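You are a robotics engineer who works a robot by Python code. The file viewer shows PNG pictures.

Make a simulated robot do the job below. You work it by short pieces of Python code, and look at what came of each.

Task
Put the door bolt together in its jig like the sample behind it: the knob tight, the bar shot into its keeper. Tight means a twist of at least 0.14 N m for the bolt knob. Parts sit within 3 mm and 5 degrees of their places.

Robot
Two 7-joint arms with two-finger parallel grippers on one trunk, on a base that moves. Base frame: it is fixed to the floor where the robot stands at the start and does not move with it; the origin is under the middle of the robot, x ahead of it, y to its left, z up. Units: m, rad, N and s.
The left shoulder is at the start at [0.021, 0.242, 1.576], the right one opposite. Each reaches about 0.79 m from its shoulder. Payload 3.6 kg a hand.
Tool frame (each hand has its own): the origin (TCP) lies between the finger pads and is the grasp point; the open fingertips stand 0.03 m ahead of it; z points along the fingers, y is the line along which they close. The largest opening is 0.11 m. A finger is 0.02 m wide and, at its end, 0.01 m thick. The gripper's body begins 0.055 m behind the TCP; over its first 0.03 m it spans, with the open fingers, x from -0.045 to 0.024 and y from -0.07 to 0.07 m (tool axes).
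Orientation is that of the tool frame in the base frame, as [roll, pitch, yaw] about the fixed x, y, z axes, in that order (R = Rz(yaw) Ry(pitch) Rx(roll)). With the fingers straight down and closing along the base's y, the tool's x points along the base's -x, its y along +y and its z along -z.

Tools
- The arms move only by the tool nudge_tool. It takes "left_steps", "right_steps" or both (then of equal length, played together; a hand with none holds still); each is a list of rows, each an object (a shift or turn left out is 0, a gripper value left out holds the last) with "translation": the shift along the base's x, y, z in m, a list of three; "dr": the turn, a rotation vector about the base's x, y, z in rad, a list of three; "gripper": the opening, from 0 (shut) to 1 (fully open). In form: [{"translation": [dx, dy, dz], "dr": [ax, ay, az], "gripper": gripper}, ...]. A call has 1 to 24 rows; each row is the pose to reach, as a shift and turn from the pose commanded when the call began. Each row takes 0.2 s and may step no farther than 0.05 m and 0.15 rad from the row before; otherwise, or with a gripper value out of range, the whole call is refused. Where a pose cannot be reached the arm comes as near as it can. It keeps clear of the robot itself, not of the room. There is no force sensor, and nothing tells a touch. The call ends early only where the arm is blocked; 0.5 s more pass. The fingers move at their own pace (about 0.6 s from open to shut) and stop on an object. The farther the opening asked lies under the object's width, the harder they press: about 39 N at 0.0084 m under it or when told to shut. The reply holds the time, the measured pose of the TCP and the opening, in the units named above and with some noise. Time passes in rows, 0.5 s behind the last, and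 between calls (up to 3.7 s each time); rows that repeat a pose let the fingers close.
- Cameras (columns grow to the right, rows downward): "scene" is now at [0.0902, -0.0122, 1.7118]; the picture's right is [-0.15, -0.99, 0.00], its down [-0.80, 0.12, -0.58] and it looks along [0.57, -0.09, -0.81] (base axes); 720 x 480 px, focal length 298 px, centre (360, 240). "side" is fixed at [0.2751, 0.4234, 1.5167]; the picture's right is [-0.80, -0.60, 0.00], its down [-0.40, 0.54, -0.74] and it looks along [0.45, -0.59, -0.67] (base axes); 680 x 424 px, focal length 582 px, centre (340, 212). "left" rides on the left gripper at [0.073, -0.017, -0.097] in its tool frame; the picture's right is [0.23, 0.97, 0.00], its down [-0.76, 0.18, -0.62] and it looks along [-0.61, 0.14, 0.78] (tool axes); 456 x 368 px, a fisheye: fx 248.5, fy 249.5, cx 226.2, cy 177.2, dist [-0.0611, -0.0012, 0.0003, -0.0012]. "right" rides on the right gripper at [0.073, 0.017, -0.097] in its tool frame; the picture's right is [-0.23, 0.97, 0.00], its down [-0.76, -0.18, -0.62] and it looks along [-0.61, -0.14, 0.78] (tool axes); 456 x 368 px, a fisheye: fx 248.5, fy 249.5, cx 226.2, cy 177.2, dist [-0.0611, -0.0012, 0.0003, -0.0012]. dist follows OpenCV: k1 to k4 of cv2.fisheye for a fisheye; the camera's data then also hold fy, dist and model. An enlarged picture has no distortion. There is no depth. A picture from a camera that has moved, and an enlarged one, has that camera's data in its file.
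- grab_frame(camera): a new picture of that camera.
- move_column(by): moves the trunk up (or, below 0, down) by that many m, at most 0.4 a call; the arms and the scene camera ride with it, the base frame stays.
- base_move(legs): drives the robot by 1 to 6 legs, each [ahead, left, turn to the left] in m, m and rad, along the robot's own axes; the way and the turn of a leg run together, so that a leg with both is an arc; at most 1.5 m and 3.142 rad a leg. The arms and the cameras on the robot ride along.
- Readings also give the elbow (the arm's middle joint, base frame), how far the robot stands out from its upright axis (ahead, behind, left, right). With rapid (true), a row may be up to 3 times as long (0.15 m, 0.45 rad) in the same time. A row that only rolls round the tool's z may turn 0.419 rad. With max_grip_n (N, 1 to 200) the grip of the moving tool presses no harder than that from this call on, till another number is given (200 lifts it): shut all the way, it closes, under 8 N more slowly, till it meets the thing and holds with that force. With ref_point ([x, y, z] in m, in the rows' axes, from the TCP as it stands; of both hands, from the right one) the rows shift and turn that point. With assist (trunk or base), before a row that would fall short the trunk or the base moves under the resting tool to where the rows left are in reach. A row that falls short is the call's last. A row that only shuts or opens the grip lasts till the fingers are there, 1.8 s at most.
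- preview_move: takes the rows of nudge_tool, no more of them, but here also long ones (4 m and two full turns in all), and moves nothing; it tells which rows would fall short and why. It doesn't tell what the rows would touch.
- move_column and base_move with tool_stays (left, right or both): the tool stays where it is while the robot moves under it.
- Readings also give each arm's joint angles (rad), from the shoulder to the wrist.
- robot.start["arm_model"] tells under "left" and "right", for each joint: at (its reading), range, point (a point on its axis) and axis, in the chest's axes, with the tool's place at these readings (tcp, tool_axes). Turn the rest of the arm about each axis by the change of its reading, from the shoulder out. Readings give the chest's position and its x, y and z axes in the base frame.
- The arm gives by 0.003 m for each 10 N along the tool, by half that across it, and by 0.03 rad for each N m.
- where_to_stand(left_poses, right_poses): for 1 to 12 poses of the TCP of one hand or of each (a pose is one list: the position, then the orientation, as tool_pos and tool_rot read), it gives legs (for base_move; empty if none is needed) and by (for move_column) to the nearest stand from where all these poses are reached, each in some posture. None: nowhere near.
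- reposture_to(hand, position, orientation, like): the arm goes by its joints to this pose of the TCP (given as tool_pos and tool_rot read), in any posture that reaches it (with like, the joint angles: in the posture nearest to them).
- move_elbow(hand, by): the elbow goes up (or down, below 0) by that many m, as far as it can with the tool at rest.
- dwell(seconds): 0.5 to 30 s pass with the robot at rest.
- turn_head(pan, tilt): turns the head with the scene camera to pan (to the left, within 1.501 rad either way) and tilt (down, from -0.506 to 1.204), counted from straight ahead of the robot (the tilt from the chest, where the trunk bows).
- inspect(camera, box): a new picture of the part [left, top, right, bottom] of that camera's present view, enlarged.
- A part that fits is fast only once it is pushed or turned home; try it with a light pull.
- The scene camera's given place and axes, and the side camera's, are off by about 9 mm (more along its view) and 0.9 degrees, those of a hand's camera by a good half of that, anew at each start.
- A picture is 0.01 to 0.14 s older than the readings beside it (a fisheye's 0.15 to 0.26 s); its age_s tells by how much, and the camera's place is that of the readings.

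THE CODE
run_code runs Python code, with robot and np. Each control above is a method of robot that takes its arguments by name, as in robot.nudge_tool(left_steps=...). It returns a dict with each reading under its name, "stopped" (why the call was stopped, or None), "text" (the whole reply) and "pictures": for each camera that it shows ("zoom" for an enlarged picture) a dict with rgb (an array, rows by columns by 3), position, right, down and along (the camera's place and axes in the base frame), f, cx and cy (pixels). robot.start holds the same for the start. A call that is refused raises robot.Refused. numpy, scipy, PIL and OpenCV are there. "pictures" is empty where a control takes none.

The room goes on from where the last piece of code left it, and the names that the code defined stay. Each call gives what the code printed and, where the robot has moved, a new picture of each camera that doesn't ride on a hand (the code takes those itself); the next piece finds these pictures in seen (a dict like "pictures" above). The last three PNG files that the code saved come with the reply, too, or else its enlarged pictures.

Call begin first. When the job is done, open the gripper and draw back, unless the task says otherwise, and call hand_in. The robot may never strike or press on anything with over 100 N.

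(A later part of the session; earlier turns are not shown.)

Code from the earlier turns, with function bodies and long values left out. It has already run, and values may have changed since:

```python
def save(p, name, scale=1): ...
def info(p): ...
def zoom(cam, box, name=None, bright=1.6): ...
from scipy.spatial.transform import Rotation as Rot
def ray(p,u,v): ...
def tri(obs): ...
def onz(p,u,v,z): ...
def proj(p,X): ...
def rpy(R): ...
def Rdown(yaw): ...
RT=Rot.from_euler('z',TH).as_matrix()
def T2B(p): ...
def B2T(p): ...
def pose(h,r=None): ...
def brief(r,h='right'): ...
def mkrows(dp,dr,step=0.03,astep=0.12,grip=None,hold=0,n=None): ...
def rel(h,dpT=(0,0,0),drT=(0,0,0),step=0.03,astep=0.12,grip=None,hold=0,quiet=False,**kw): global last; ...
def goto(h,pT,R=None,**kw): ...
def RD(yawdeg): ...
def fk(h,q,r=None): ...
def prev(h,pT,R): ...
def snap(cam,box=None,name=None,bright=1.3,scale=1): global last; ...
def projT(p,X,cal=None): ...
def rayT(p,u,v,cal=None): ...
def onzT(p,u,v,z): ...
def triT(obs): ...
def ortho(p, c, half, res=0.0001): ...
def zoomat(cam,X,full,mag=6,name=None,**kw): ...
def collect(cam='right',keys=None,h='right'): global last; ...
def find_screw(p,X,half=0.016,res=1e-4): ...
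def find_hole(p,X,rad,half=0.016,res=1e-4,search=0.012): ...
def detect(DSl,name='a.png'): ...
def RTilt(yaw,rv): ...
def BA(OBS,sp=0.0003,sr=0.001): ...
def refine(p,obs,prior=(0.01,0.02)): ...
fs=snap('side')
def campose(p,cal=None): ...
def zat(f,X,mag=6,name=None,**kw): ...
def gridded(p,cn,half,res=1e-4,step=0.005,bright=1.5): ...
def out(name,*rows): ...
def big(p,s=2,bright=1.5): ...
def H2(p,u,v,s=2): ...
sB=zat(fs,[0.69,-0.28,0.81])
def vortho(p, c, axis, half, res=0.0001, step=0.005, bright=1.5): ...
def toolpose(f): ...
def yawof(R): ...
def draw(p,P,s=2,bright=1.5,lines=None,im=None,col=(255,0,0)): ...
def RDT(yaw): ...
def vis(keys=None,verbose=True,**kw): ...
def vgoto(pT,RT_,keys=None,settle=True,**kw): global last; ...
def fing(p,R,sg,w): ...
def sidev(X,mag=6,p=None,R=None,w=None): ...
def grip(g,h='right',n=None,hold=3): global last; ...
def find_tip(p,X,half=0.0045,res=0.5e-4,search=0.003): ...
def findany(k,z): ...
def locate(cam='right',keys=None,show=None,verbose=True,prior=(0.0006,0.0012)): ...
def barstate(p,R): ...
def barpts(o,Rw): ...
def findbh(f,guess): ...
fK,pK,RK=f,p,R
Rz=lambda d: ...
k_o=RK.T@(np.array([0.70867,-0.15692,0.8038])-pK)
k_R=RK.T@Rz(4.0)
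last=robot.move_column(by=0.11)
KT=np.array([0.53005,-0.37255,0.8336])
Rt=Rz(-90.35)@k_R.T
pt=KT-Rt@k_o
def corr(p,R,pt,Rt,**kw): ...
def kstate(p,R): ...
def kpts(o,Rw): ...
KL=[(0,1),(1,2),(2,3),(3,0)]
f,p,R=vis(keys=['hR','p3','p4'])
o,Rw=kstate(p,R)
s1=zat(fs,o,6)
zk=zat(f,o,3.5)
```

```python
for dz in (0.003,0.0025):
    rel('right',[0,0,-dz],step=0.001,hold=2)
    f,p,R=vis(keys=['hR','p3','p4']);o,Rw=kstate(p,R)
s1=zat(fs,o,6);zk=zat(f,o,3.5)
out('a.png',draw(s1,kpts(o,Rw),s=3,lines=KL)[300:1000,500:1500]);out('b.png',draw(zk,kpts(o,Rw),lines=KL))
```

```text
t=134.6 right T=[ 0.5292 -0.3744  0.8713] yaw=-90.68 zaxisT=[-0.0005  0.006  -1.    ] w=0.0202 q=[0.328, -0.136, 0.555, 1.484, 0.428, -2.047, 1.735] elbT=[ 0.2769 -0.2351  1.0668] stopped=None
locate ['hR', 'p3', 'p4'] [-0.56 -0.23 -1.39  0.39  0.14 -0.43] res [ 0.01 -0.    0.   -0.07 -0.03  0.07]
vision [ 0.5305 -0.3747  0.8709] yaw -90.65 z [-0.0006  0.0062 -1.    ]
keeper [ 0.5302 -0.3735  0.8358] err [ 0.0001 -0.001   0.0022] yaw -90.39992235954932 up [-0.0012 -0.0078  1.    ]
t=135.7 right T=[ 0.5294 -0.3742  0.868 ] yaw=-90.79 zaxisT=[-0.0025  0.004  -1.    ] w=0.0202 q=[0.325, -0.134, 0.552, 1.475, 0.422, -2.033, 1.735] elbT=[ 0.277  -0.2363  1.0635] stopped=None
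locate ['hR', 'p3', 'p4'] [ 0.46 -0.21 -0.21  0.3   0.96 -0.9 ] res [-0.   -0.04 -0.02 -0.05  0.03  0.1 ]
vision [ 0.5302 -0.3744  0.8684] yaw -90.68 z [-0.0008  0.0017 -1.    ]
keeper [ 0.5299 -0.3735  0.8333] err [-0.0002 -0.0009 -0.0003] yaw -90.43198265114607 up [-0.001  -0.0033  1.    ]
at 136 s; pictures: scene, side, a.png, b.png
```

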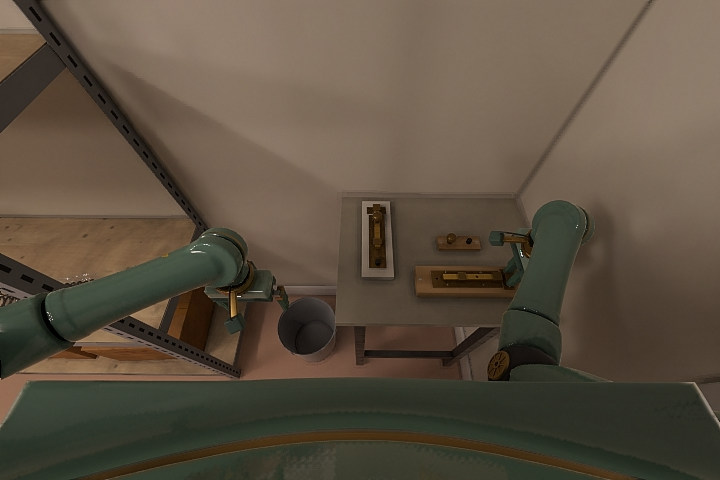

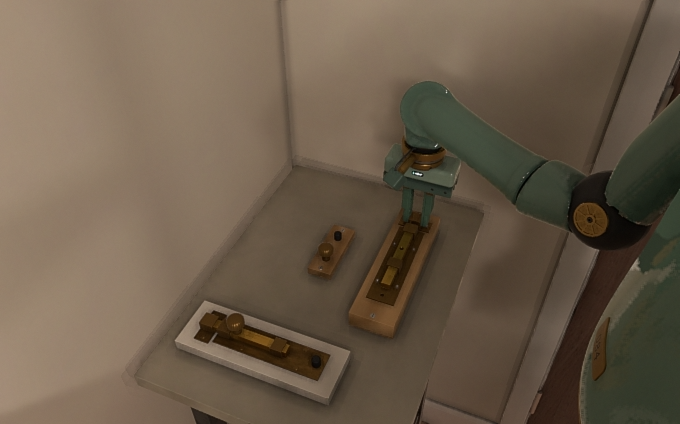

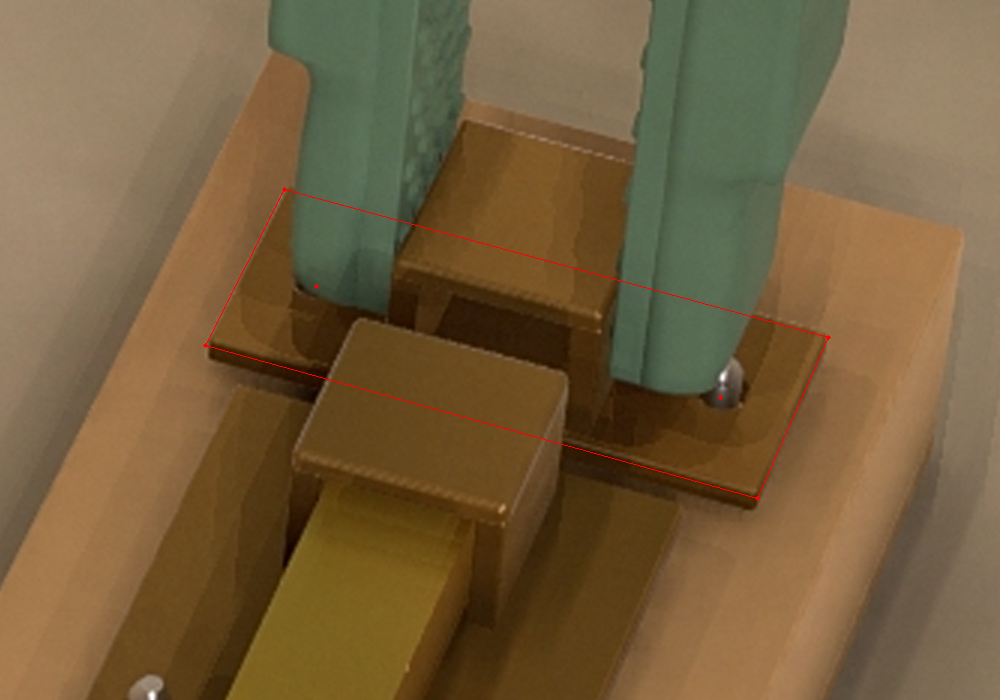

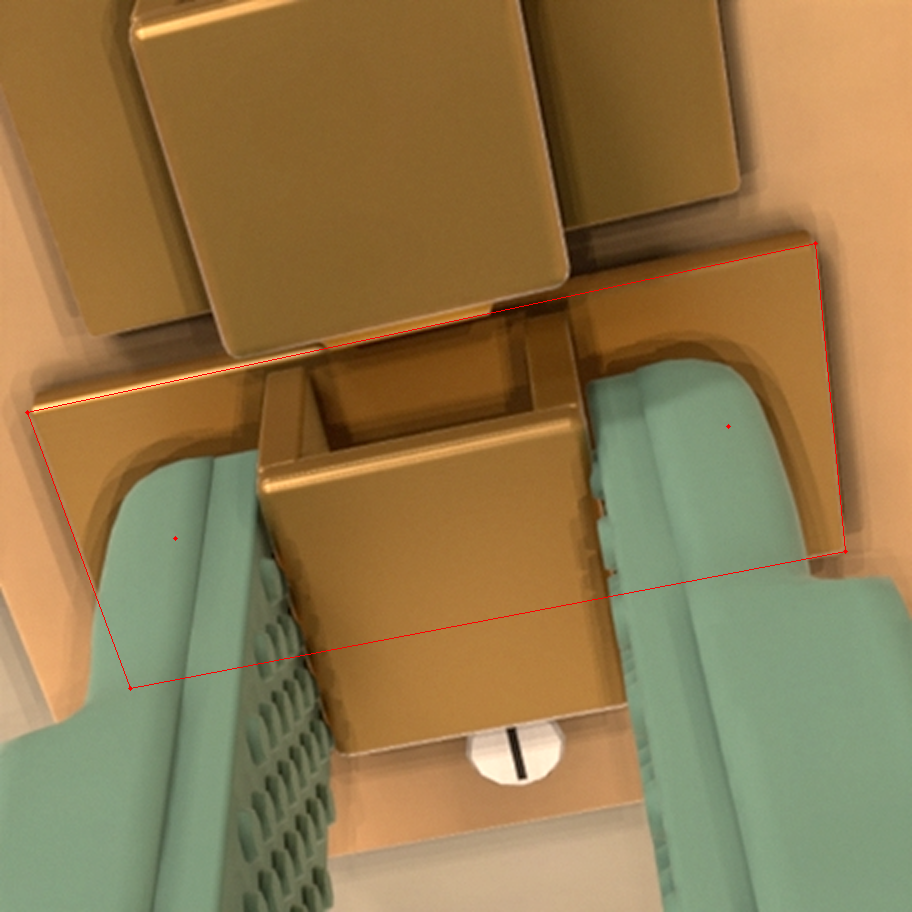

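```python
rel('right',[0,0.0003,-0.0012],step=0.001,hold=2)
f,p,R=vis(keys=['hR','p3','p4']);o,Rw=kstate(p,R)
grip(0.27)
rel('right',[0,0,0.035],step=0.008)
rel('right',[0,0.03,0.01],grip=0.6,hold=3)
f,p,R=vis()
s1=zat(fs,[0.53,-0.35,0.84],6);zk=zat(f,[0.53,-0.365,0.84],4)
out('a.png',big(s1));out('b.png',big(zk))
```

```text
t=136.6 right T=[ 0.5295 -0.3739  0.868 ] yaw=-90.73 zaxisT=[ 0.0006 -0.     -1.    ] w=0.0202 q=[0.325, -0.134, 0.548, 1.473, 0.417, -2.032, 1.737] elbT=[ 0.277  -0.2363  1.0635] stopped=None
locate ['hR', 'p3', 'p4'] [ 0.48  0.56 -0.85  0.06  0.87  0.02] res [ 0.03  0.   -0.04 -0.05  0.01  0.07]
vision [ 0.5303 -0.3743  0.8683] yaw -90.70 z [-0.0009  0.     -1.    ]
keeper [ 0.5299 -0.3734  0.8331] err [-0.0001 -0.0009 -0.0005] yaw -90.45448954351083 up [-0.0009 -0.0016  1.    ]
t=137.6 right T=[ 0.5296 -0.3735  0.8673] yaw=-90.73 zaxisT=[-0.0035  0.007  -1.    ] w=0.03 q=[0.326, -0.133, 0.55, 1.468, 0.421, -2.03, 1.735] elbT=[ 0.277  -0.2363  1.0635] stopped=None
t=139.0 right T=[ 0.5295 -0.373   0.9012] yaw=-90.73 zaxisT=[-0.0035  0.007  -1.    ] w=0.03 q=[0.367, -0.19, 0.6, 1.581, 0.426, -2.178, 1.747] elbT=[ 0.2874 -0.2174  1.0676] stopped=None
t=140.4 right T=[ 0.5302 -0.343   0.9116] yaw=-90.85 zaxisT=[-0.0035  0.0051 -1.    ] w=0.0658 q=[0.304, -0.161, 0.443, 1.634, 0.564, -2.272, 1.948] elbT=[ 0.2712 -0.2208  1.0605] stopped=None
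locate ['jR', 'hR', 'p3', 'p4', 'k1', 'k2'] [ 0.63 -0.87 -0.02  1.77  0.46  0.57] res [-0.12 -0.3   0.06 -0.02  0.01  0.    0.13  0.11 -0.01  0.02 -0.07  0.06]
vision [ 0.5312 -0.3444  0.9117] yaw -90.84 z [-0.003   0.0056 -1.    ]
at 140 s; pictures: scene, side, a.png, b.png
```

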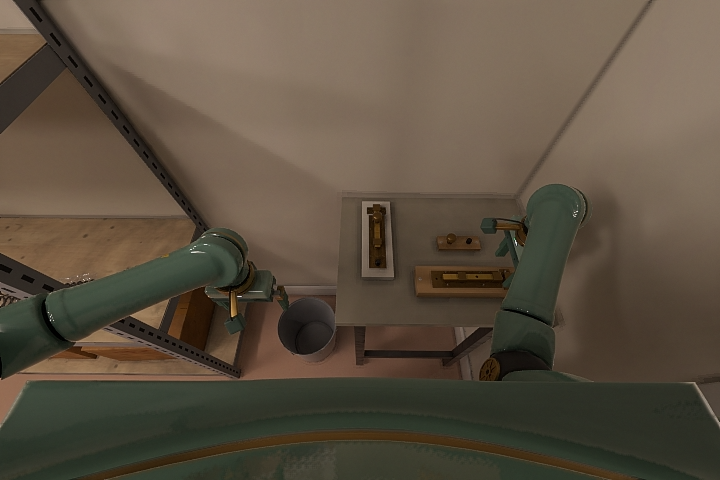

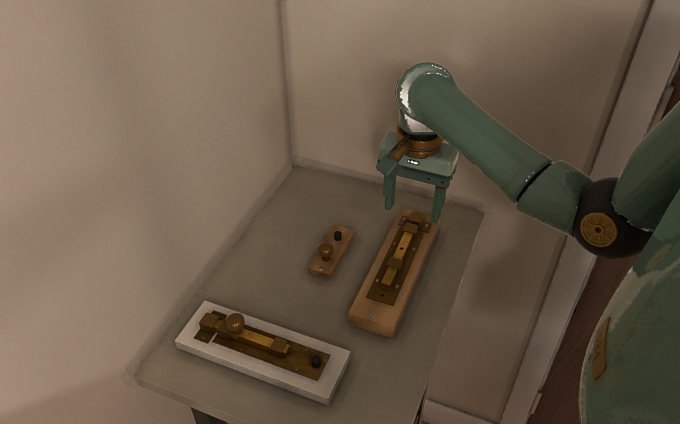

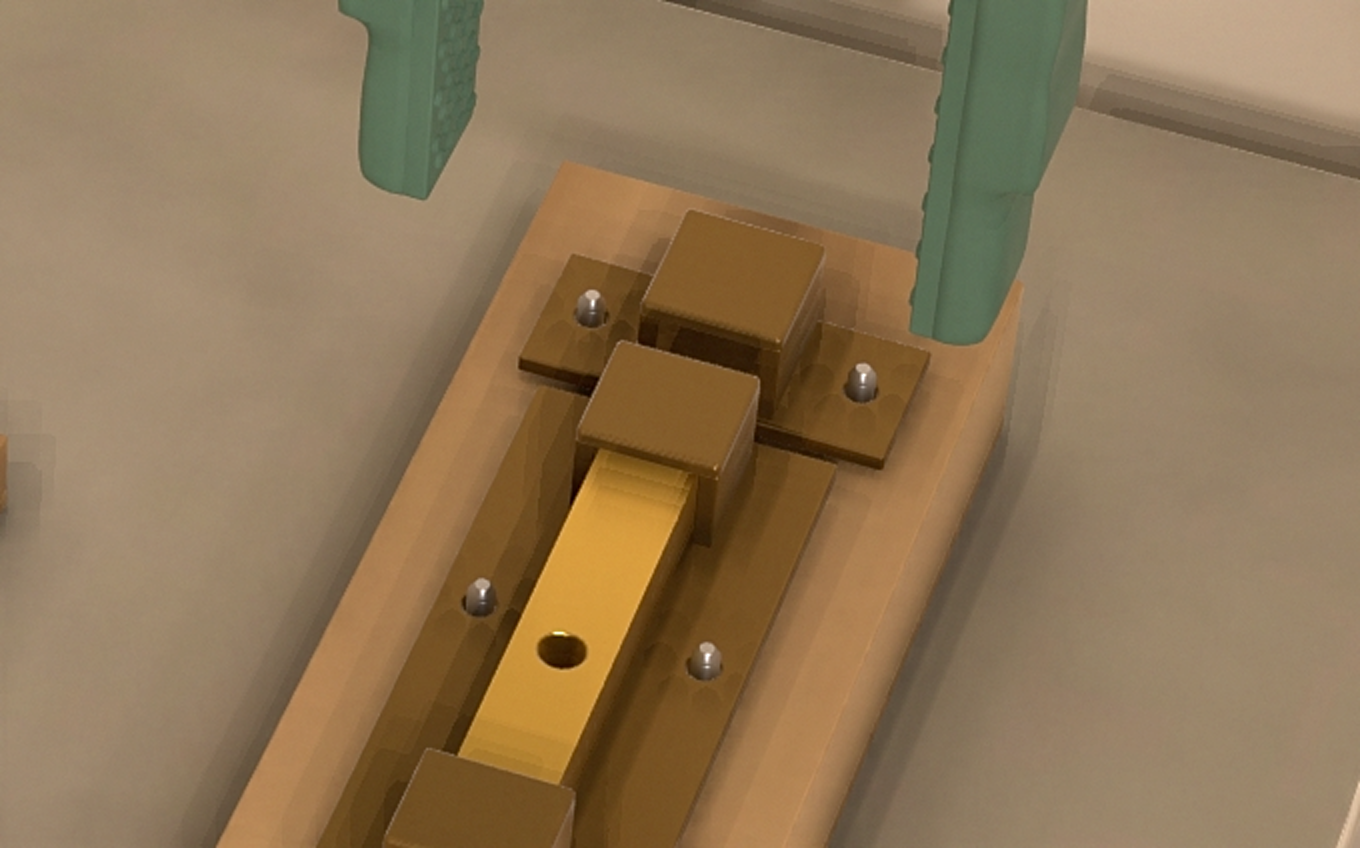

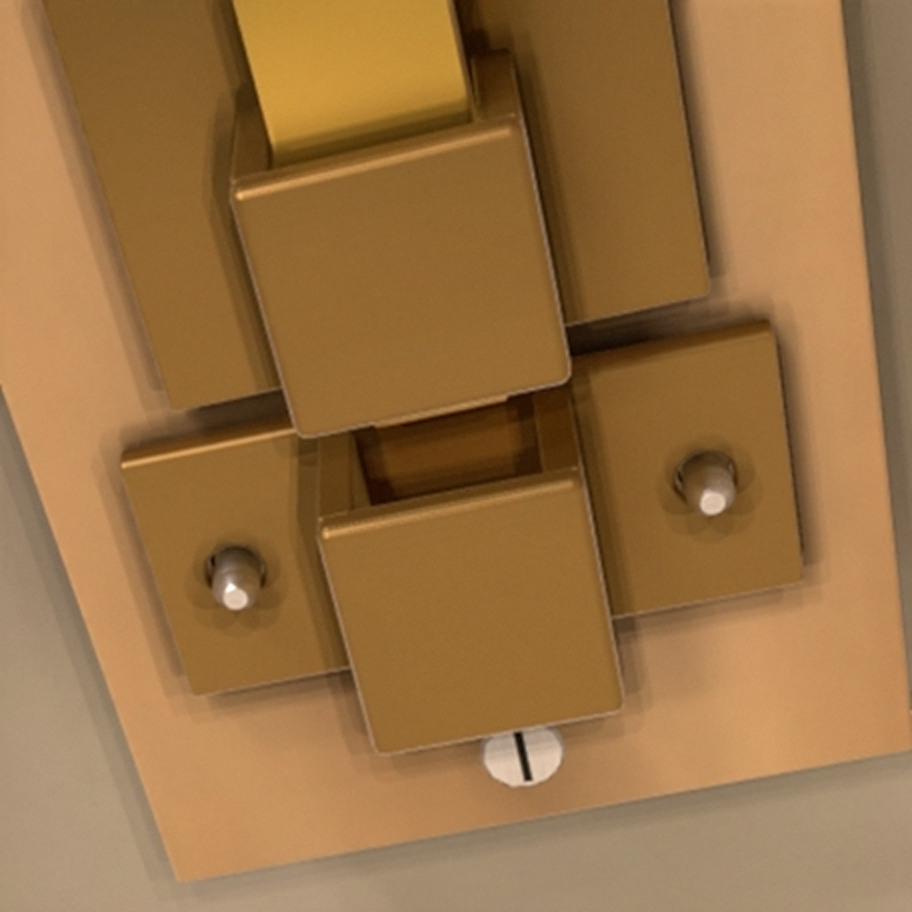

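```python
goto('right',[0.6453,-0.3077,0.91],RD(-90.3),grip=0.3)
goto('right',[0.6453,-0.3077,0.872],RD(-90.3),hold=2,step=0.015)
f,p,R=vis()
zp=zat(f,[0.6453,-0.3077,0.822],6);zq=zat(f,[0.6455,-0.2574,0.835],4)
out('a.png',[vortho(zp,[0.6453,-0.3077,0.822],None,(0.02,0.015),res=0.5e-4),vortho(sB,[0.6453,-0.3077,0.822],None,(0.02,0.015),res=0.5e-4),vortho(sB,[0.6455,-0.2574,0.835],None,(0.02,0.018),res=0.5e-4)])
out('b.png',[gridded(zp,[0.6453,-0.31,0.815],(0.015,0.018),res=0.5e-4),gridded(zp,[0.6453,-0.31,0.829],(0.015,0.018),res=0.5e-4)])
out('c.png',gridded(zq,[0.6455,-0.2574,0.836],(0.02,0.02),res=0.5e-4))
```

```text
t=141.9 right T=[ 0.644  -0.3102  0.9091] yaw=-90.05 zaxisT=[-0.0016  0.003  -1.    ] w=0.0329 q=[0.632, -0.058, 0.288, 1.066, 0.457, -1.997, 2.009] elbT=[ 0.3623 -0.2523  1.1129] stopped=None
t=143.0 right T=[ 0.6465 -0.3056  0.8723] yaw=-90.45 zaxisT=[-0.0036 -0.005  -1.    ] w=0.0329 q=[0.642, -0.021, 0.23, 0.906, 0.412, -1.806, 1.977] elbT=[ 0.3648 -0.2614  1.1162] stopped=None
locate ['jL', 'ph', 'hL', 'hR', 'p1', 'p3', 'p4', 'k1'] [-0.09 -0.28 -0.15  3.78 -0.52 -0.58] res [-0.27  0.11  0.29 -0.97  0.1  -0.2  -0.1  -0.1   0.5   1.57 -0.28  0.06  0.2  -0.04 -0.49  0.06]
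vision [ 0.6466 -0.3067  0.8727] yaw -90.43 z [-0.0009 -0.0019 -1.    ]
at 143 s; pictures: scene, side, a.png, b.png, c.png
```

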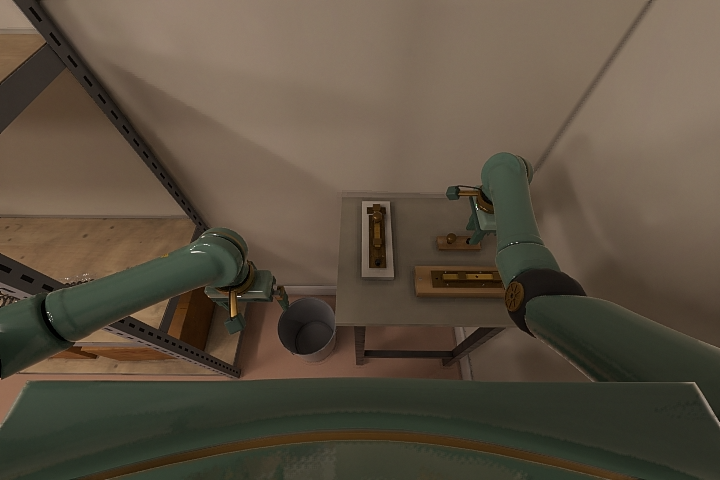

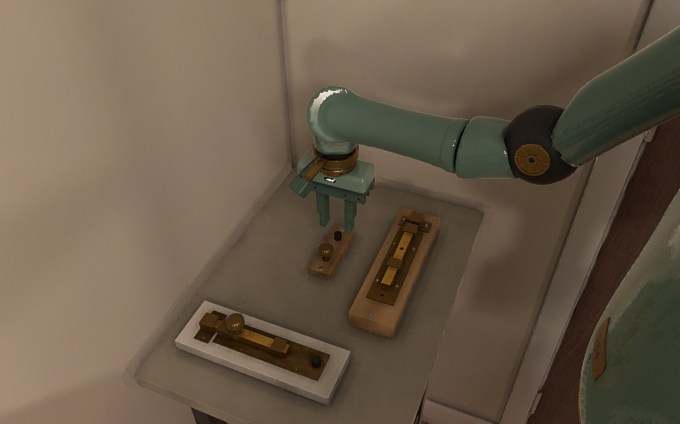

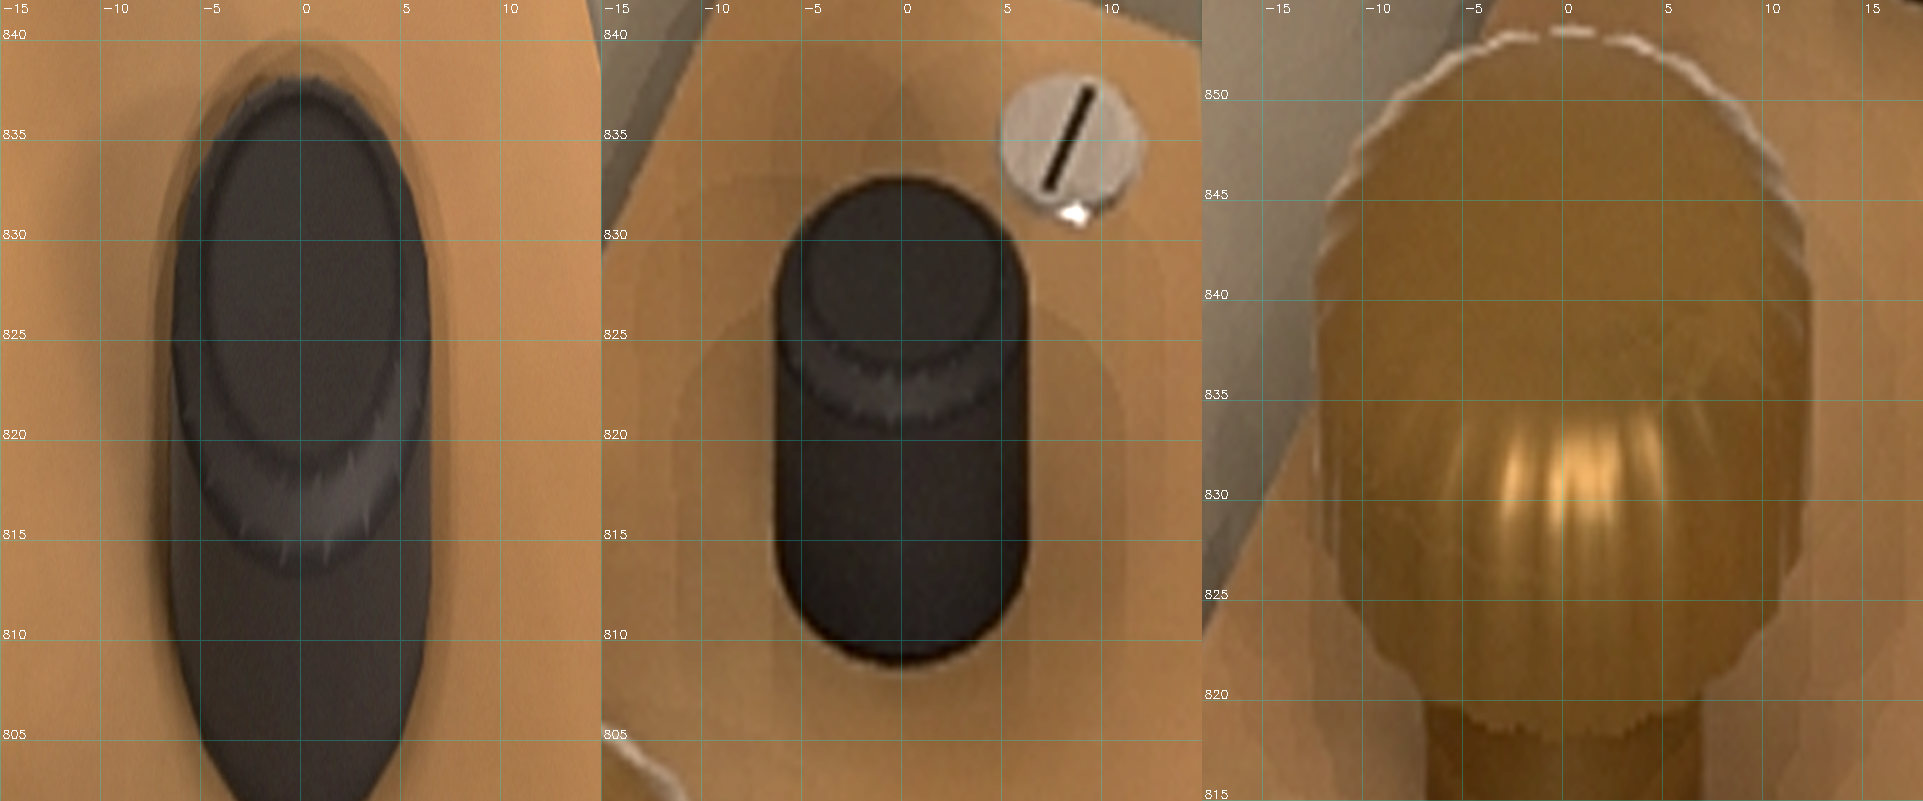

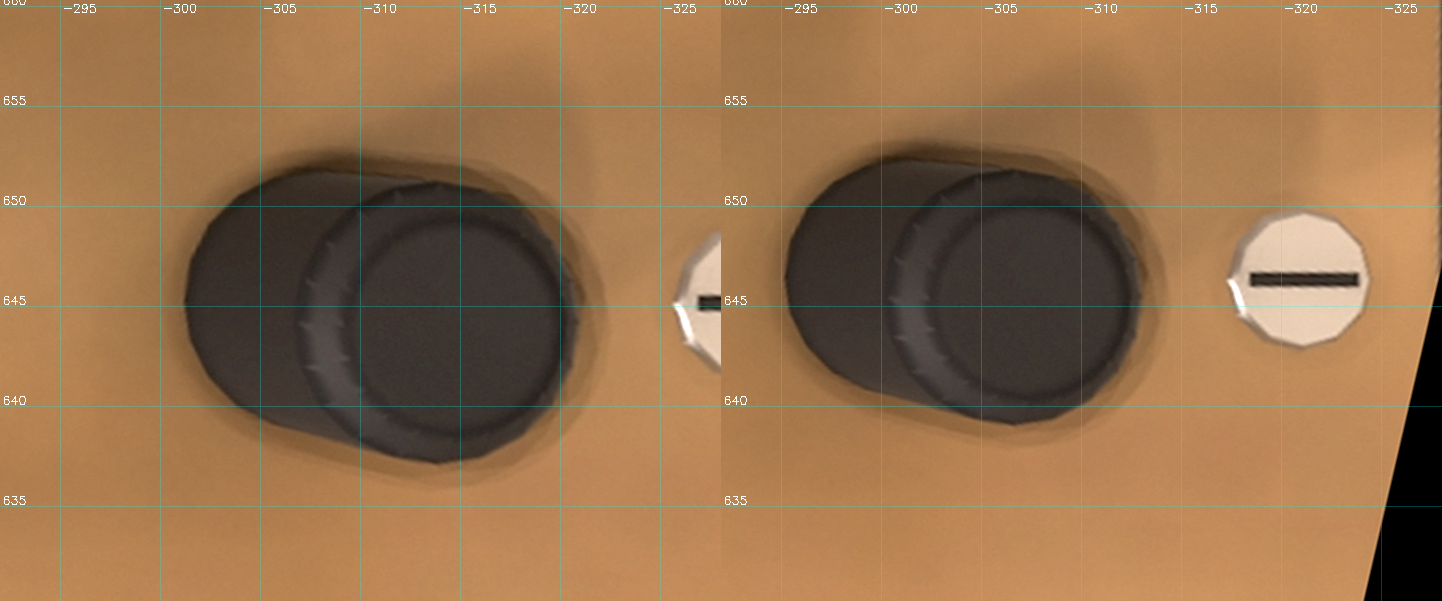

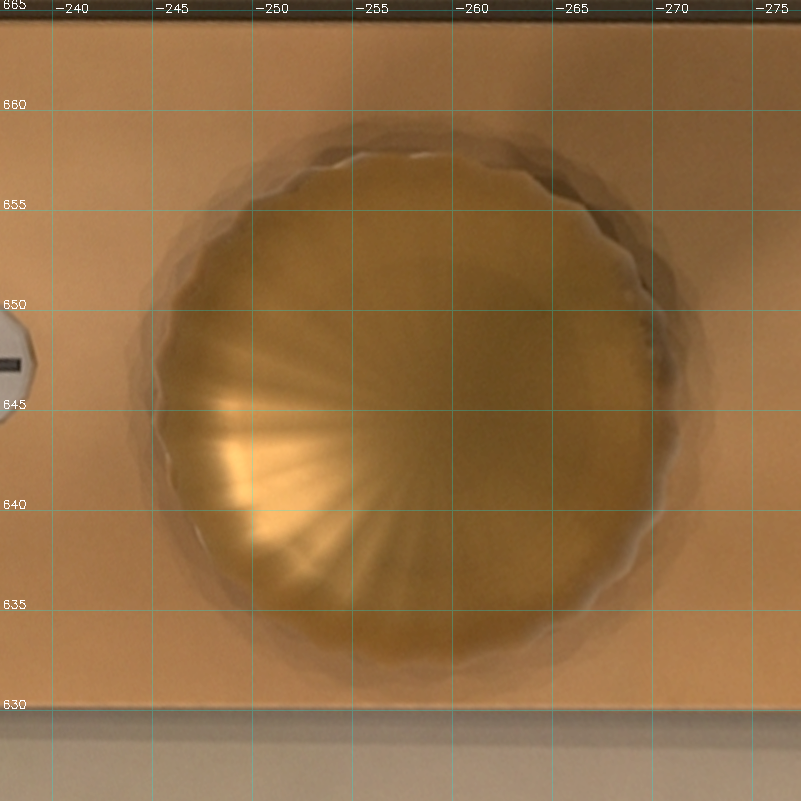

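```python
corr(p,R,[0.6456,-0.3058,0.8468],RDT(-90.3),step=0.007,hold=2)
f,p,R=vis(keys=['hL','hR','p1','p3','ph','k1'])
s1,im=sidev([0.6454,-0.3076,0.825],6,p,R,last['right_gripper_width']);out('a.png',im)
zp=zat(f,[0.6453,-0.3077,0.822],5)
out('b.png',[gridded(zp,[0.6453,-0.31,0.8148],(0.02,0.018),res=0.5e-4)])
```

```text
t=144.3 right T=[ 0.645  -0.306   0.8482] yaw=-90.45 zaxisT=[-0.0016 -0.005  -1.    ] w=0.0329 q=[0.661, 0.005, 0.195, 0.775, 0.387, -1.667, 1.943] elbT=[ 0.3688 -0.2694  1.1152] stopped=None
locate ['hL', 'hR', 'p1', 'p3', 'ph', 'k1'] [-0.76  0.78 -0.27 -1.65 -0.83 -0.63] res [-0.15 -0.14 -0.11 -0.04  0.59  2.24 -0.13  0.22 -0.03 -0.45  0.05  0.07]
vision [ 0.6453 -0.306   0.8476] yaw -90.48 z [-0.0036 -0.0055 -1.    ]
at 144 s; pictures: scene, side, a.png, b.png
```

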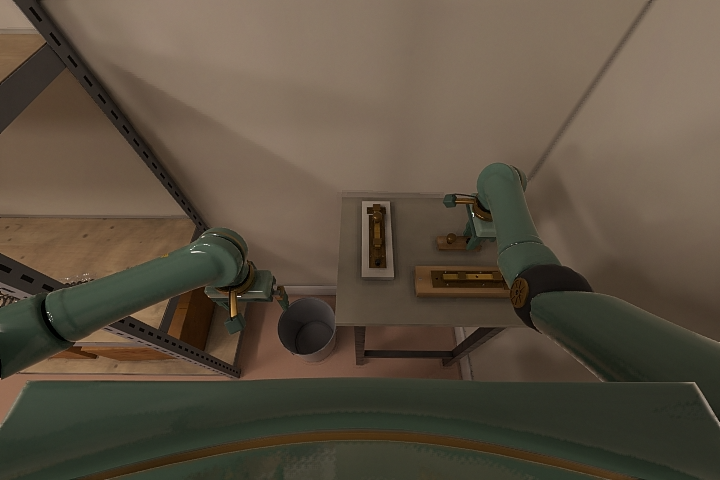

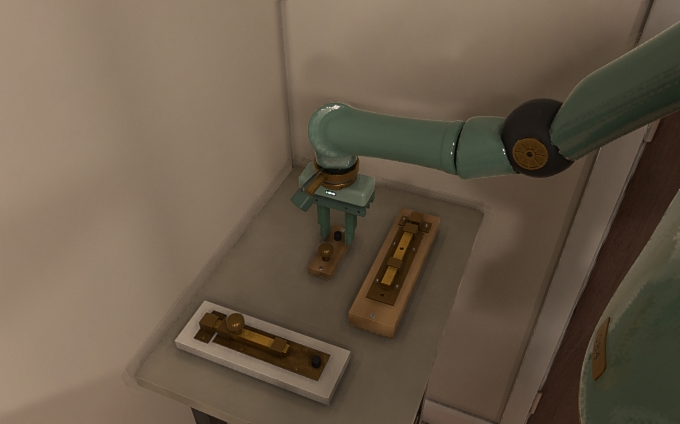

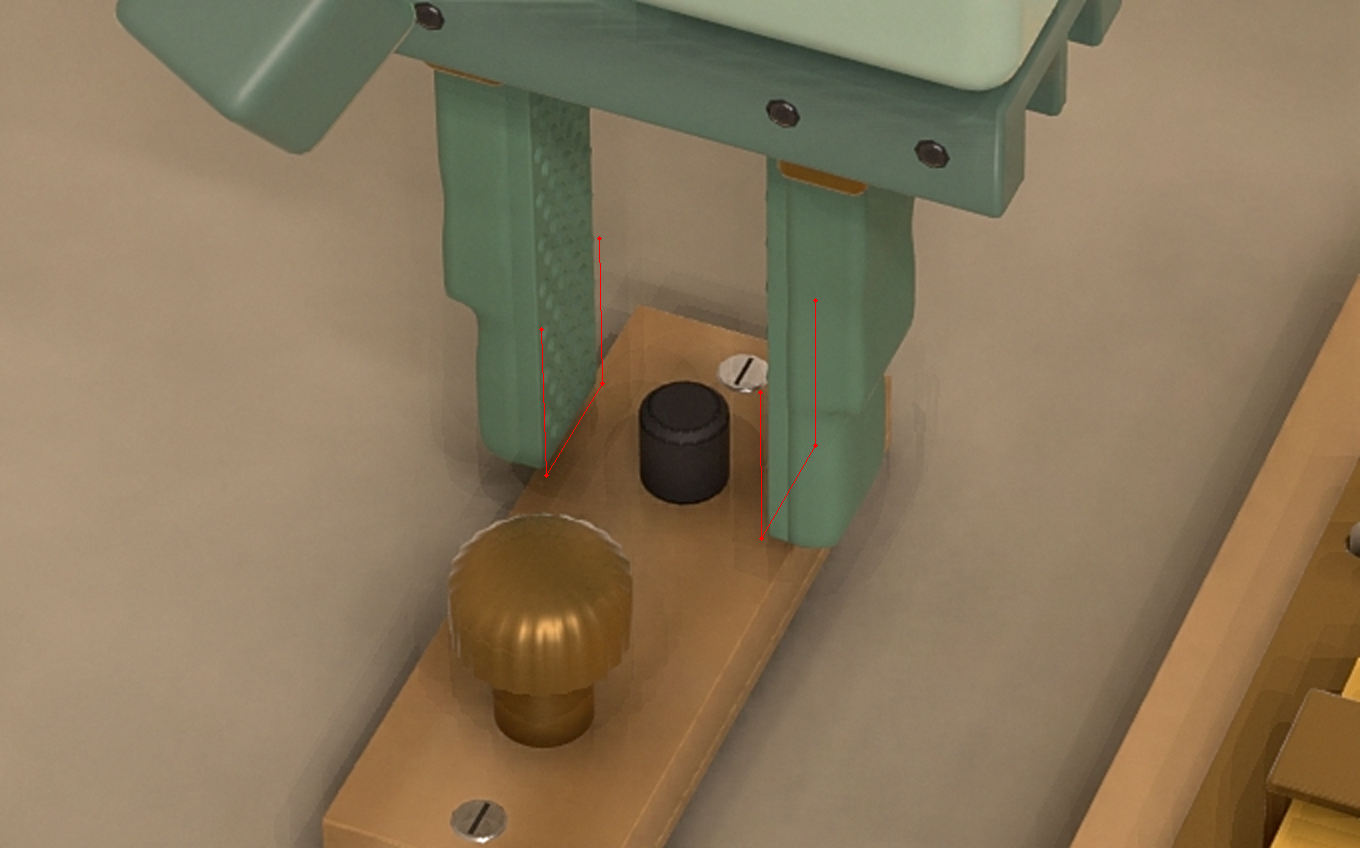

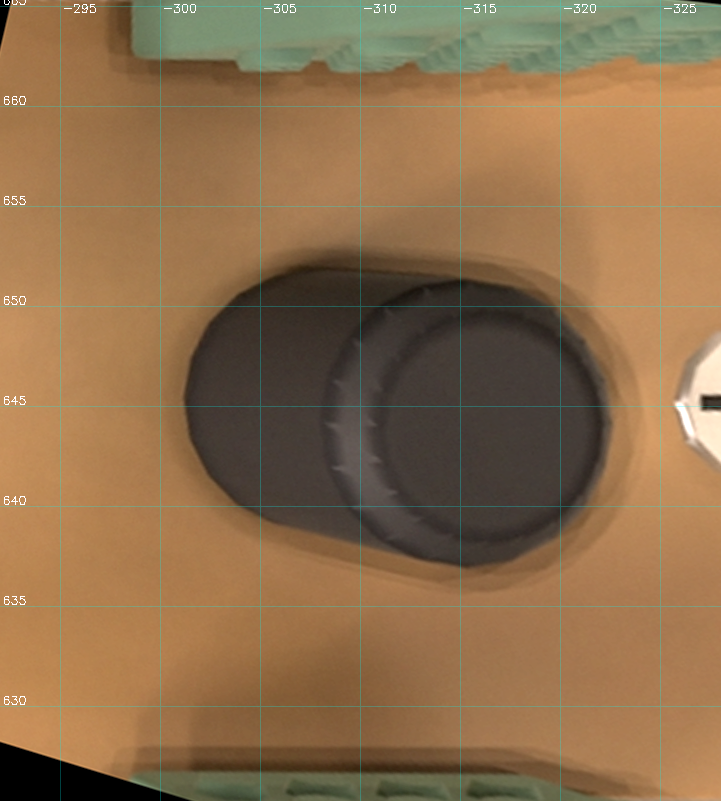

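```python
rel('right',[0.0004,0,-0.001])
grip(0,n=35)
f,p,R=vis(keys=['hL','hR','p3','k1']);fP,pP,RP=f,p,R
zP=zat(f,[0.6453,-0.3077,0.822],5)
s_o=RP.T@(np.array([0.6454,-0.3076,0.8148])-pP);s_ax=RP.T@[0,0,1.];print(s_o,s_ax)
rel('right',[0,0,0.006],step=0.001,hold=1)
s1=zat(fs,[0.6454,-0.3076,0.825],6)
rel('right',[0,0,0.022],step=0.003,hold=2)
f,p,R=vis(keys=['hL','hR','p3','k1'])
s2=zat(fs,[0.6454,-0.3076,0.835],6)
out('a.png',[big(s1)[100:750,400:1000],big(s2)[100:750,400:1000]])
zp=zat(f,p+R@(s_o+[0,0,-0.007]),5)
out('b.png',[big(zP),big(zp)])
```

```text
t=144.7 right T=[ 0.6457 -0.3038  0.8459] yaw=-90.45 zaxisT=[-0.0056 -0.005  -1.    ] w=0.0329 q=[0.665, 0.005, 0.192, 0.763, 0.384, -1.656, 1.941] elbT=[ 0.3739 -0.2659  1.1199] stopped=None
t=146.1 right T=[ 0.6453 -0.3051  0.8465] yaw=-90.50 zaxisT=[ 0.0016  0.004  -1.    ] w=0.0114 q=[0.663, 0.007, 0.195, 0.764, 0.391, -1.651, 1.932] elbT=[ 0.3685 -0.2682  1.1197] stopped=None
locate ['hL', 'p3'] [ 0.44  0.95 -0.62 -0.03  1.52 -5.53] res [-0.1  -0.09  0.13  0.13]
vision [ 0.6466 -0.3059  0.8466] yaw -90.18 z [ 0.0007  0.0026 -1.    ]
[-0.0018 -0.0012  0.0318] [ 0.0026  0.0007 -1.    ]
t=147.6 right T=[ 0.6454 -0.3055  0.8524] yaw=-90.50 zaxisT=[ 0.0016  0.004  -1.    ] w=0.0114 q=[0.654, -0.002, 0.206, 0.805, 0.394, -1.689, 1.943] elbT=[ 0.3691 -0.2686  1.1159] stopped=None
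t=149.7 right T=[ 0.6454 -0.306   0.8749] yaw=-90.50 zaxisT=[ 0.0026  0.004  -1.    ] w=0.0114 q=[0.635, -0.03, 0.248, 0.93, 0.412, -1.819, 1.97] elbT=[ 0.3643 -0.2589  1.1133] stopped=None
locate ['hL', 'p3', 'k1'] [ 0.76 -0.05 -1.08  0.47 -0.52  1.06] res [ 0.1  -0.05  0.02  0.2  -0.12 -0.13]
vision [ 0.6461 -0.306   0.8753] yaw -90.51 z [ 0.005   0.0027 -1.    ]
at 150 s; pictures: scene, side, a.png, b.png
```

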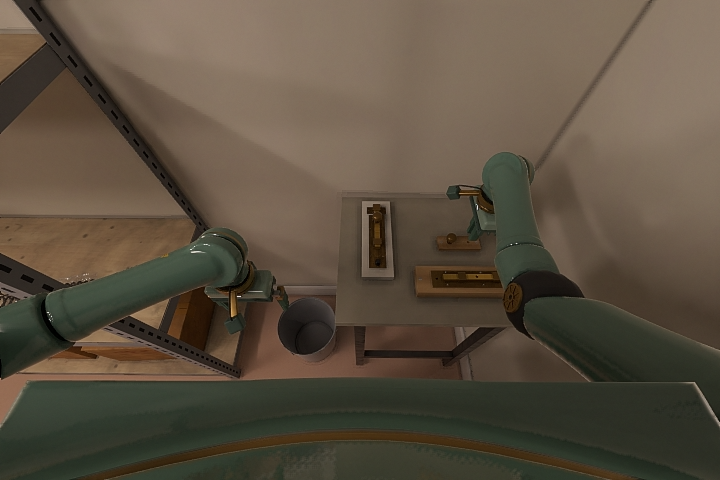

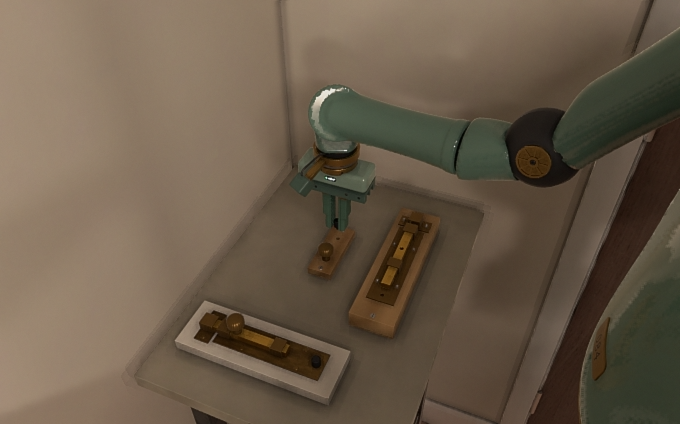

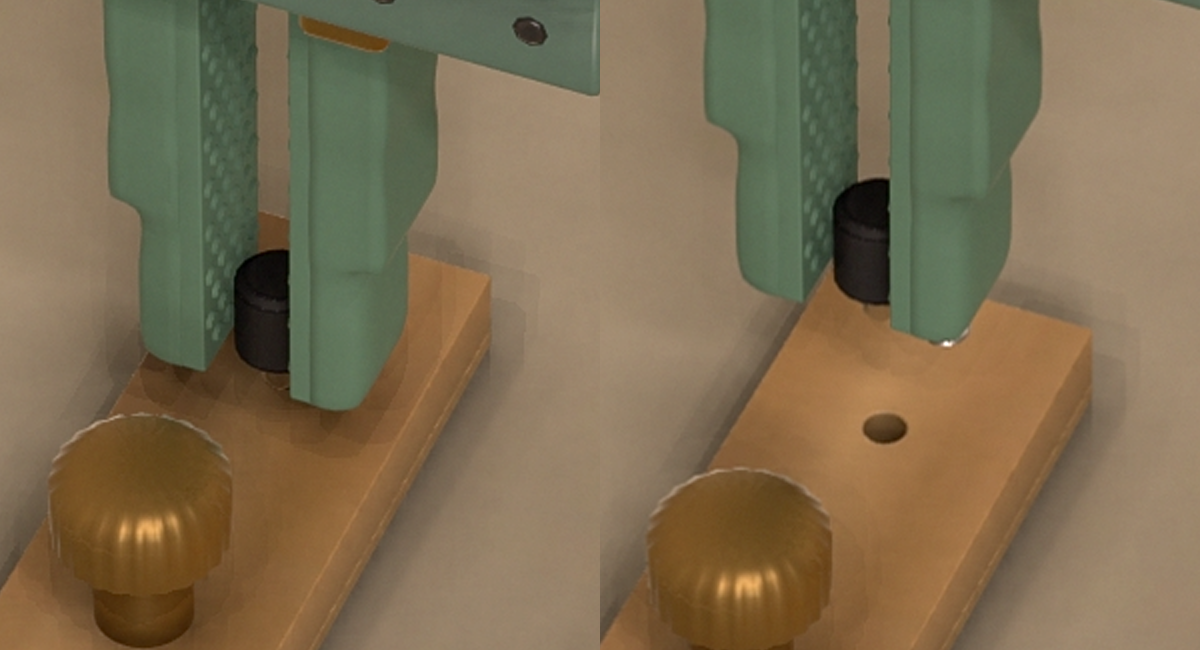

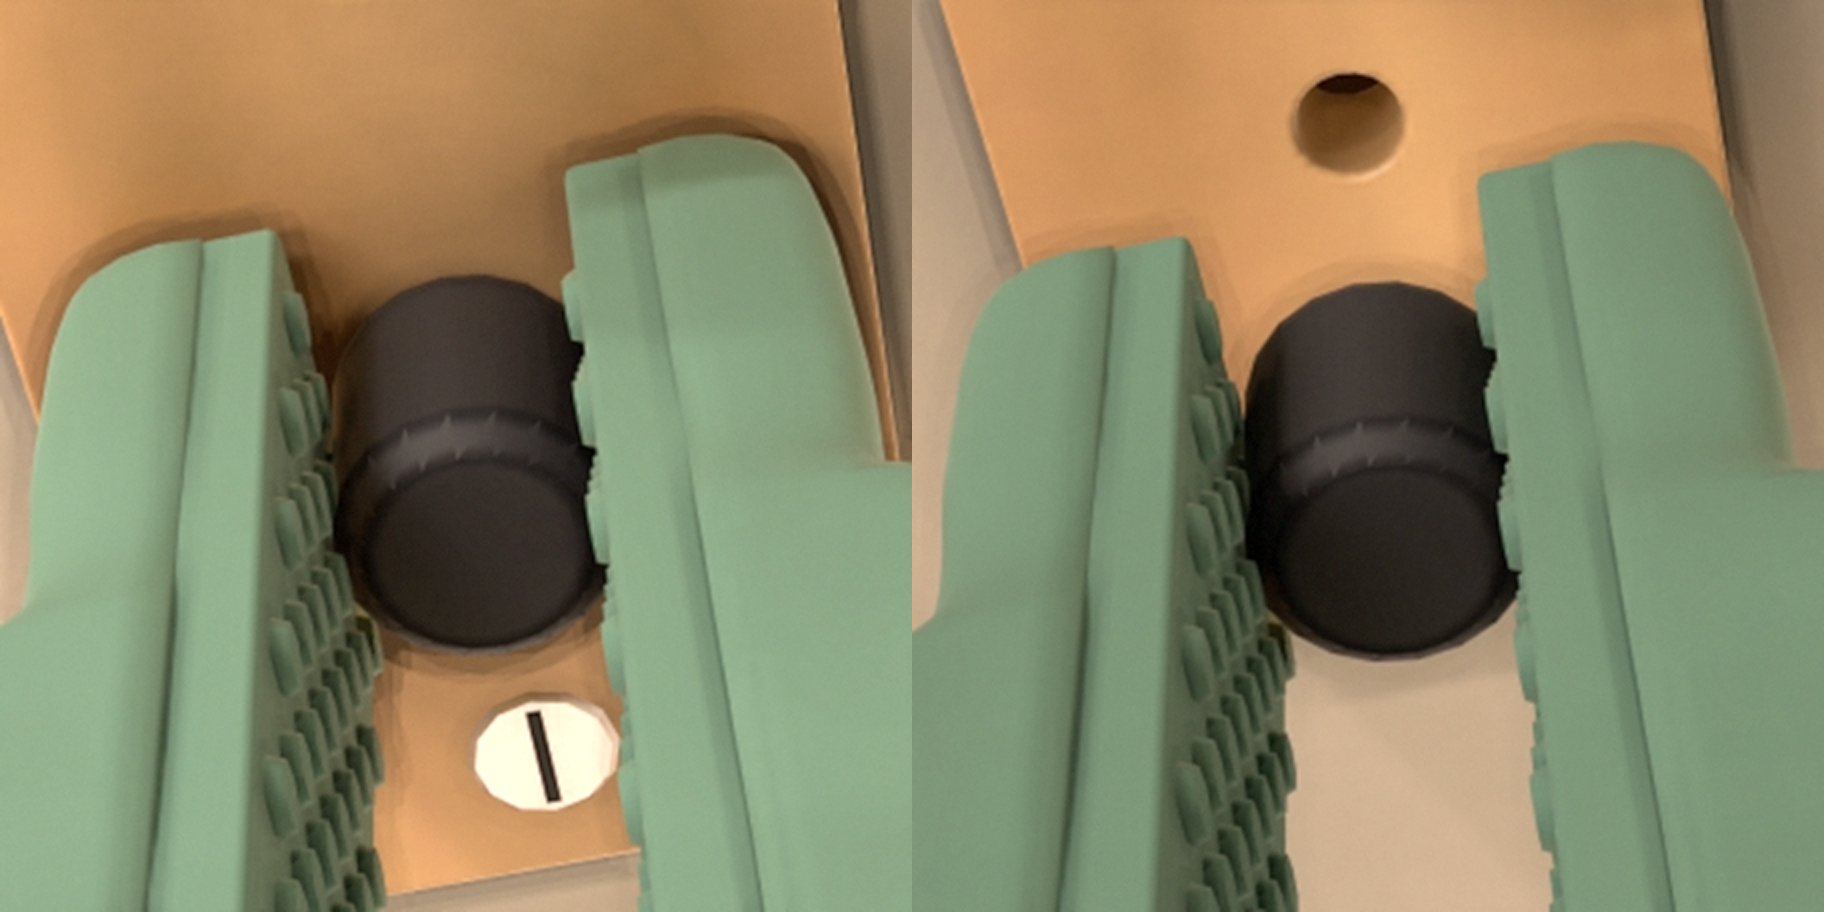

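```python
c0=p+R@s_o;print(c0,p)
out('a.png',[gridded(zp,c0+[0,-0.003,0],(0.012,0.016),res=0.5e-4,step=0.002),gridded(zp,c0+[0,0,0.0137],(0.012,0.016),res=0.5e-4,step=0.002)])
pS,RS=p,R
rel('right',[0,0,0.035],step=0.015)
goto('right',[0.5311,-0.2022,0.905],RD(-90.3))
goto('right',[0.5311,-0.2022,0.885],RD(-90.3),step=0.01,hold=2)
f,p,R=vis(show='b.png')
s2=zat(fs,[0.5308,-0.2038,0.845],6);out('c.png',big(s2,3)[300:1000,600:1400])
```

```text
[ 0.645  -0.3076  0.8435] [ 0.6461 -0.306   0.8753]
t=150.9 right T=[ 0.6456 -0.3046  0.9111] yaw=-90.50 zaxisT=[ 0.0026  0.004  -1.    ] w=0.0114 q=[0.628, -0.061, 0.278, 1.075, 0.461, -1.998, 2.028] elbT=[ 0.36   -0.2479  1.1083] stopped=None
t=153.0 right T=[ 0.5309 -0.2019  0.9022] yaw=-89.93 zaxisT=[ 0.0006  0.001  -1.    ] w=0.0114 q=[0.206, -0.105, -0.079, 1.632, 0.733, -2.274, 2.468] elbT=[ 0.2455 -0.229   1.0549] stopped=None
t=154.0 right T=[ 0.5297 -0.2017  0.8859] yaw=-90.45 zaxisT=[-0.0017 -0.008  -1.    ] w=0.0114 q=[0.202, -0.079, -0.106, 1.58, 0.698, -2.183, 2.452] elbT=[ 0.2438 -0.2348  1.05  ] stopped=None
locate ['jL', 'ph', 'hL', 'hR', 'p4'] [ 0.78 -0.68 -0.54 -1.38  0.78  2.06] res [-0.27 -0.11  0.33 -0.39 -0.15  0.27  0.08  0.05  0.09  0.02]
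vision [ 0.5306 -0.2032  0.8858] yaw -90.54 z [-0.0012 -0.0067 -1.    ]
at 154 s; pictures: scene, side, a.png, b.png, c.png
```

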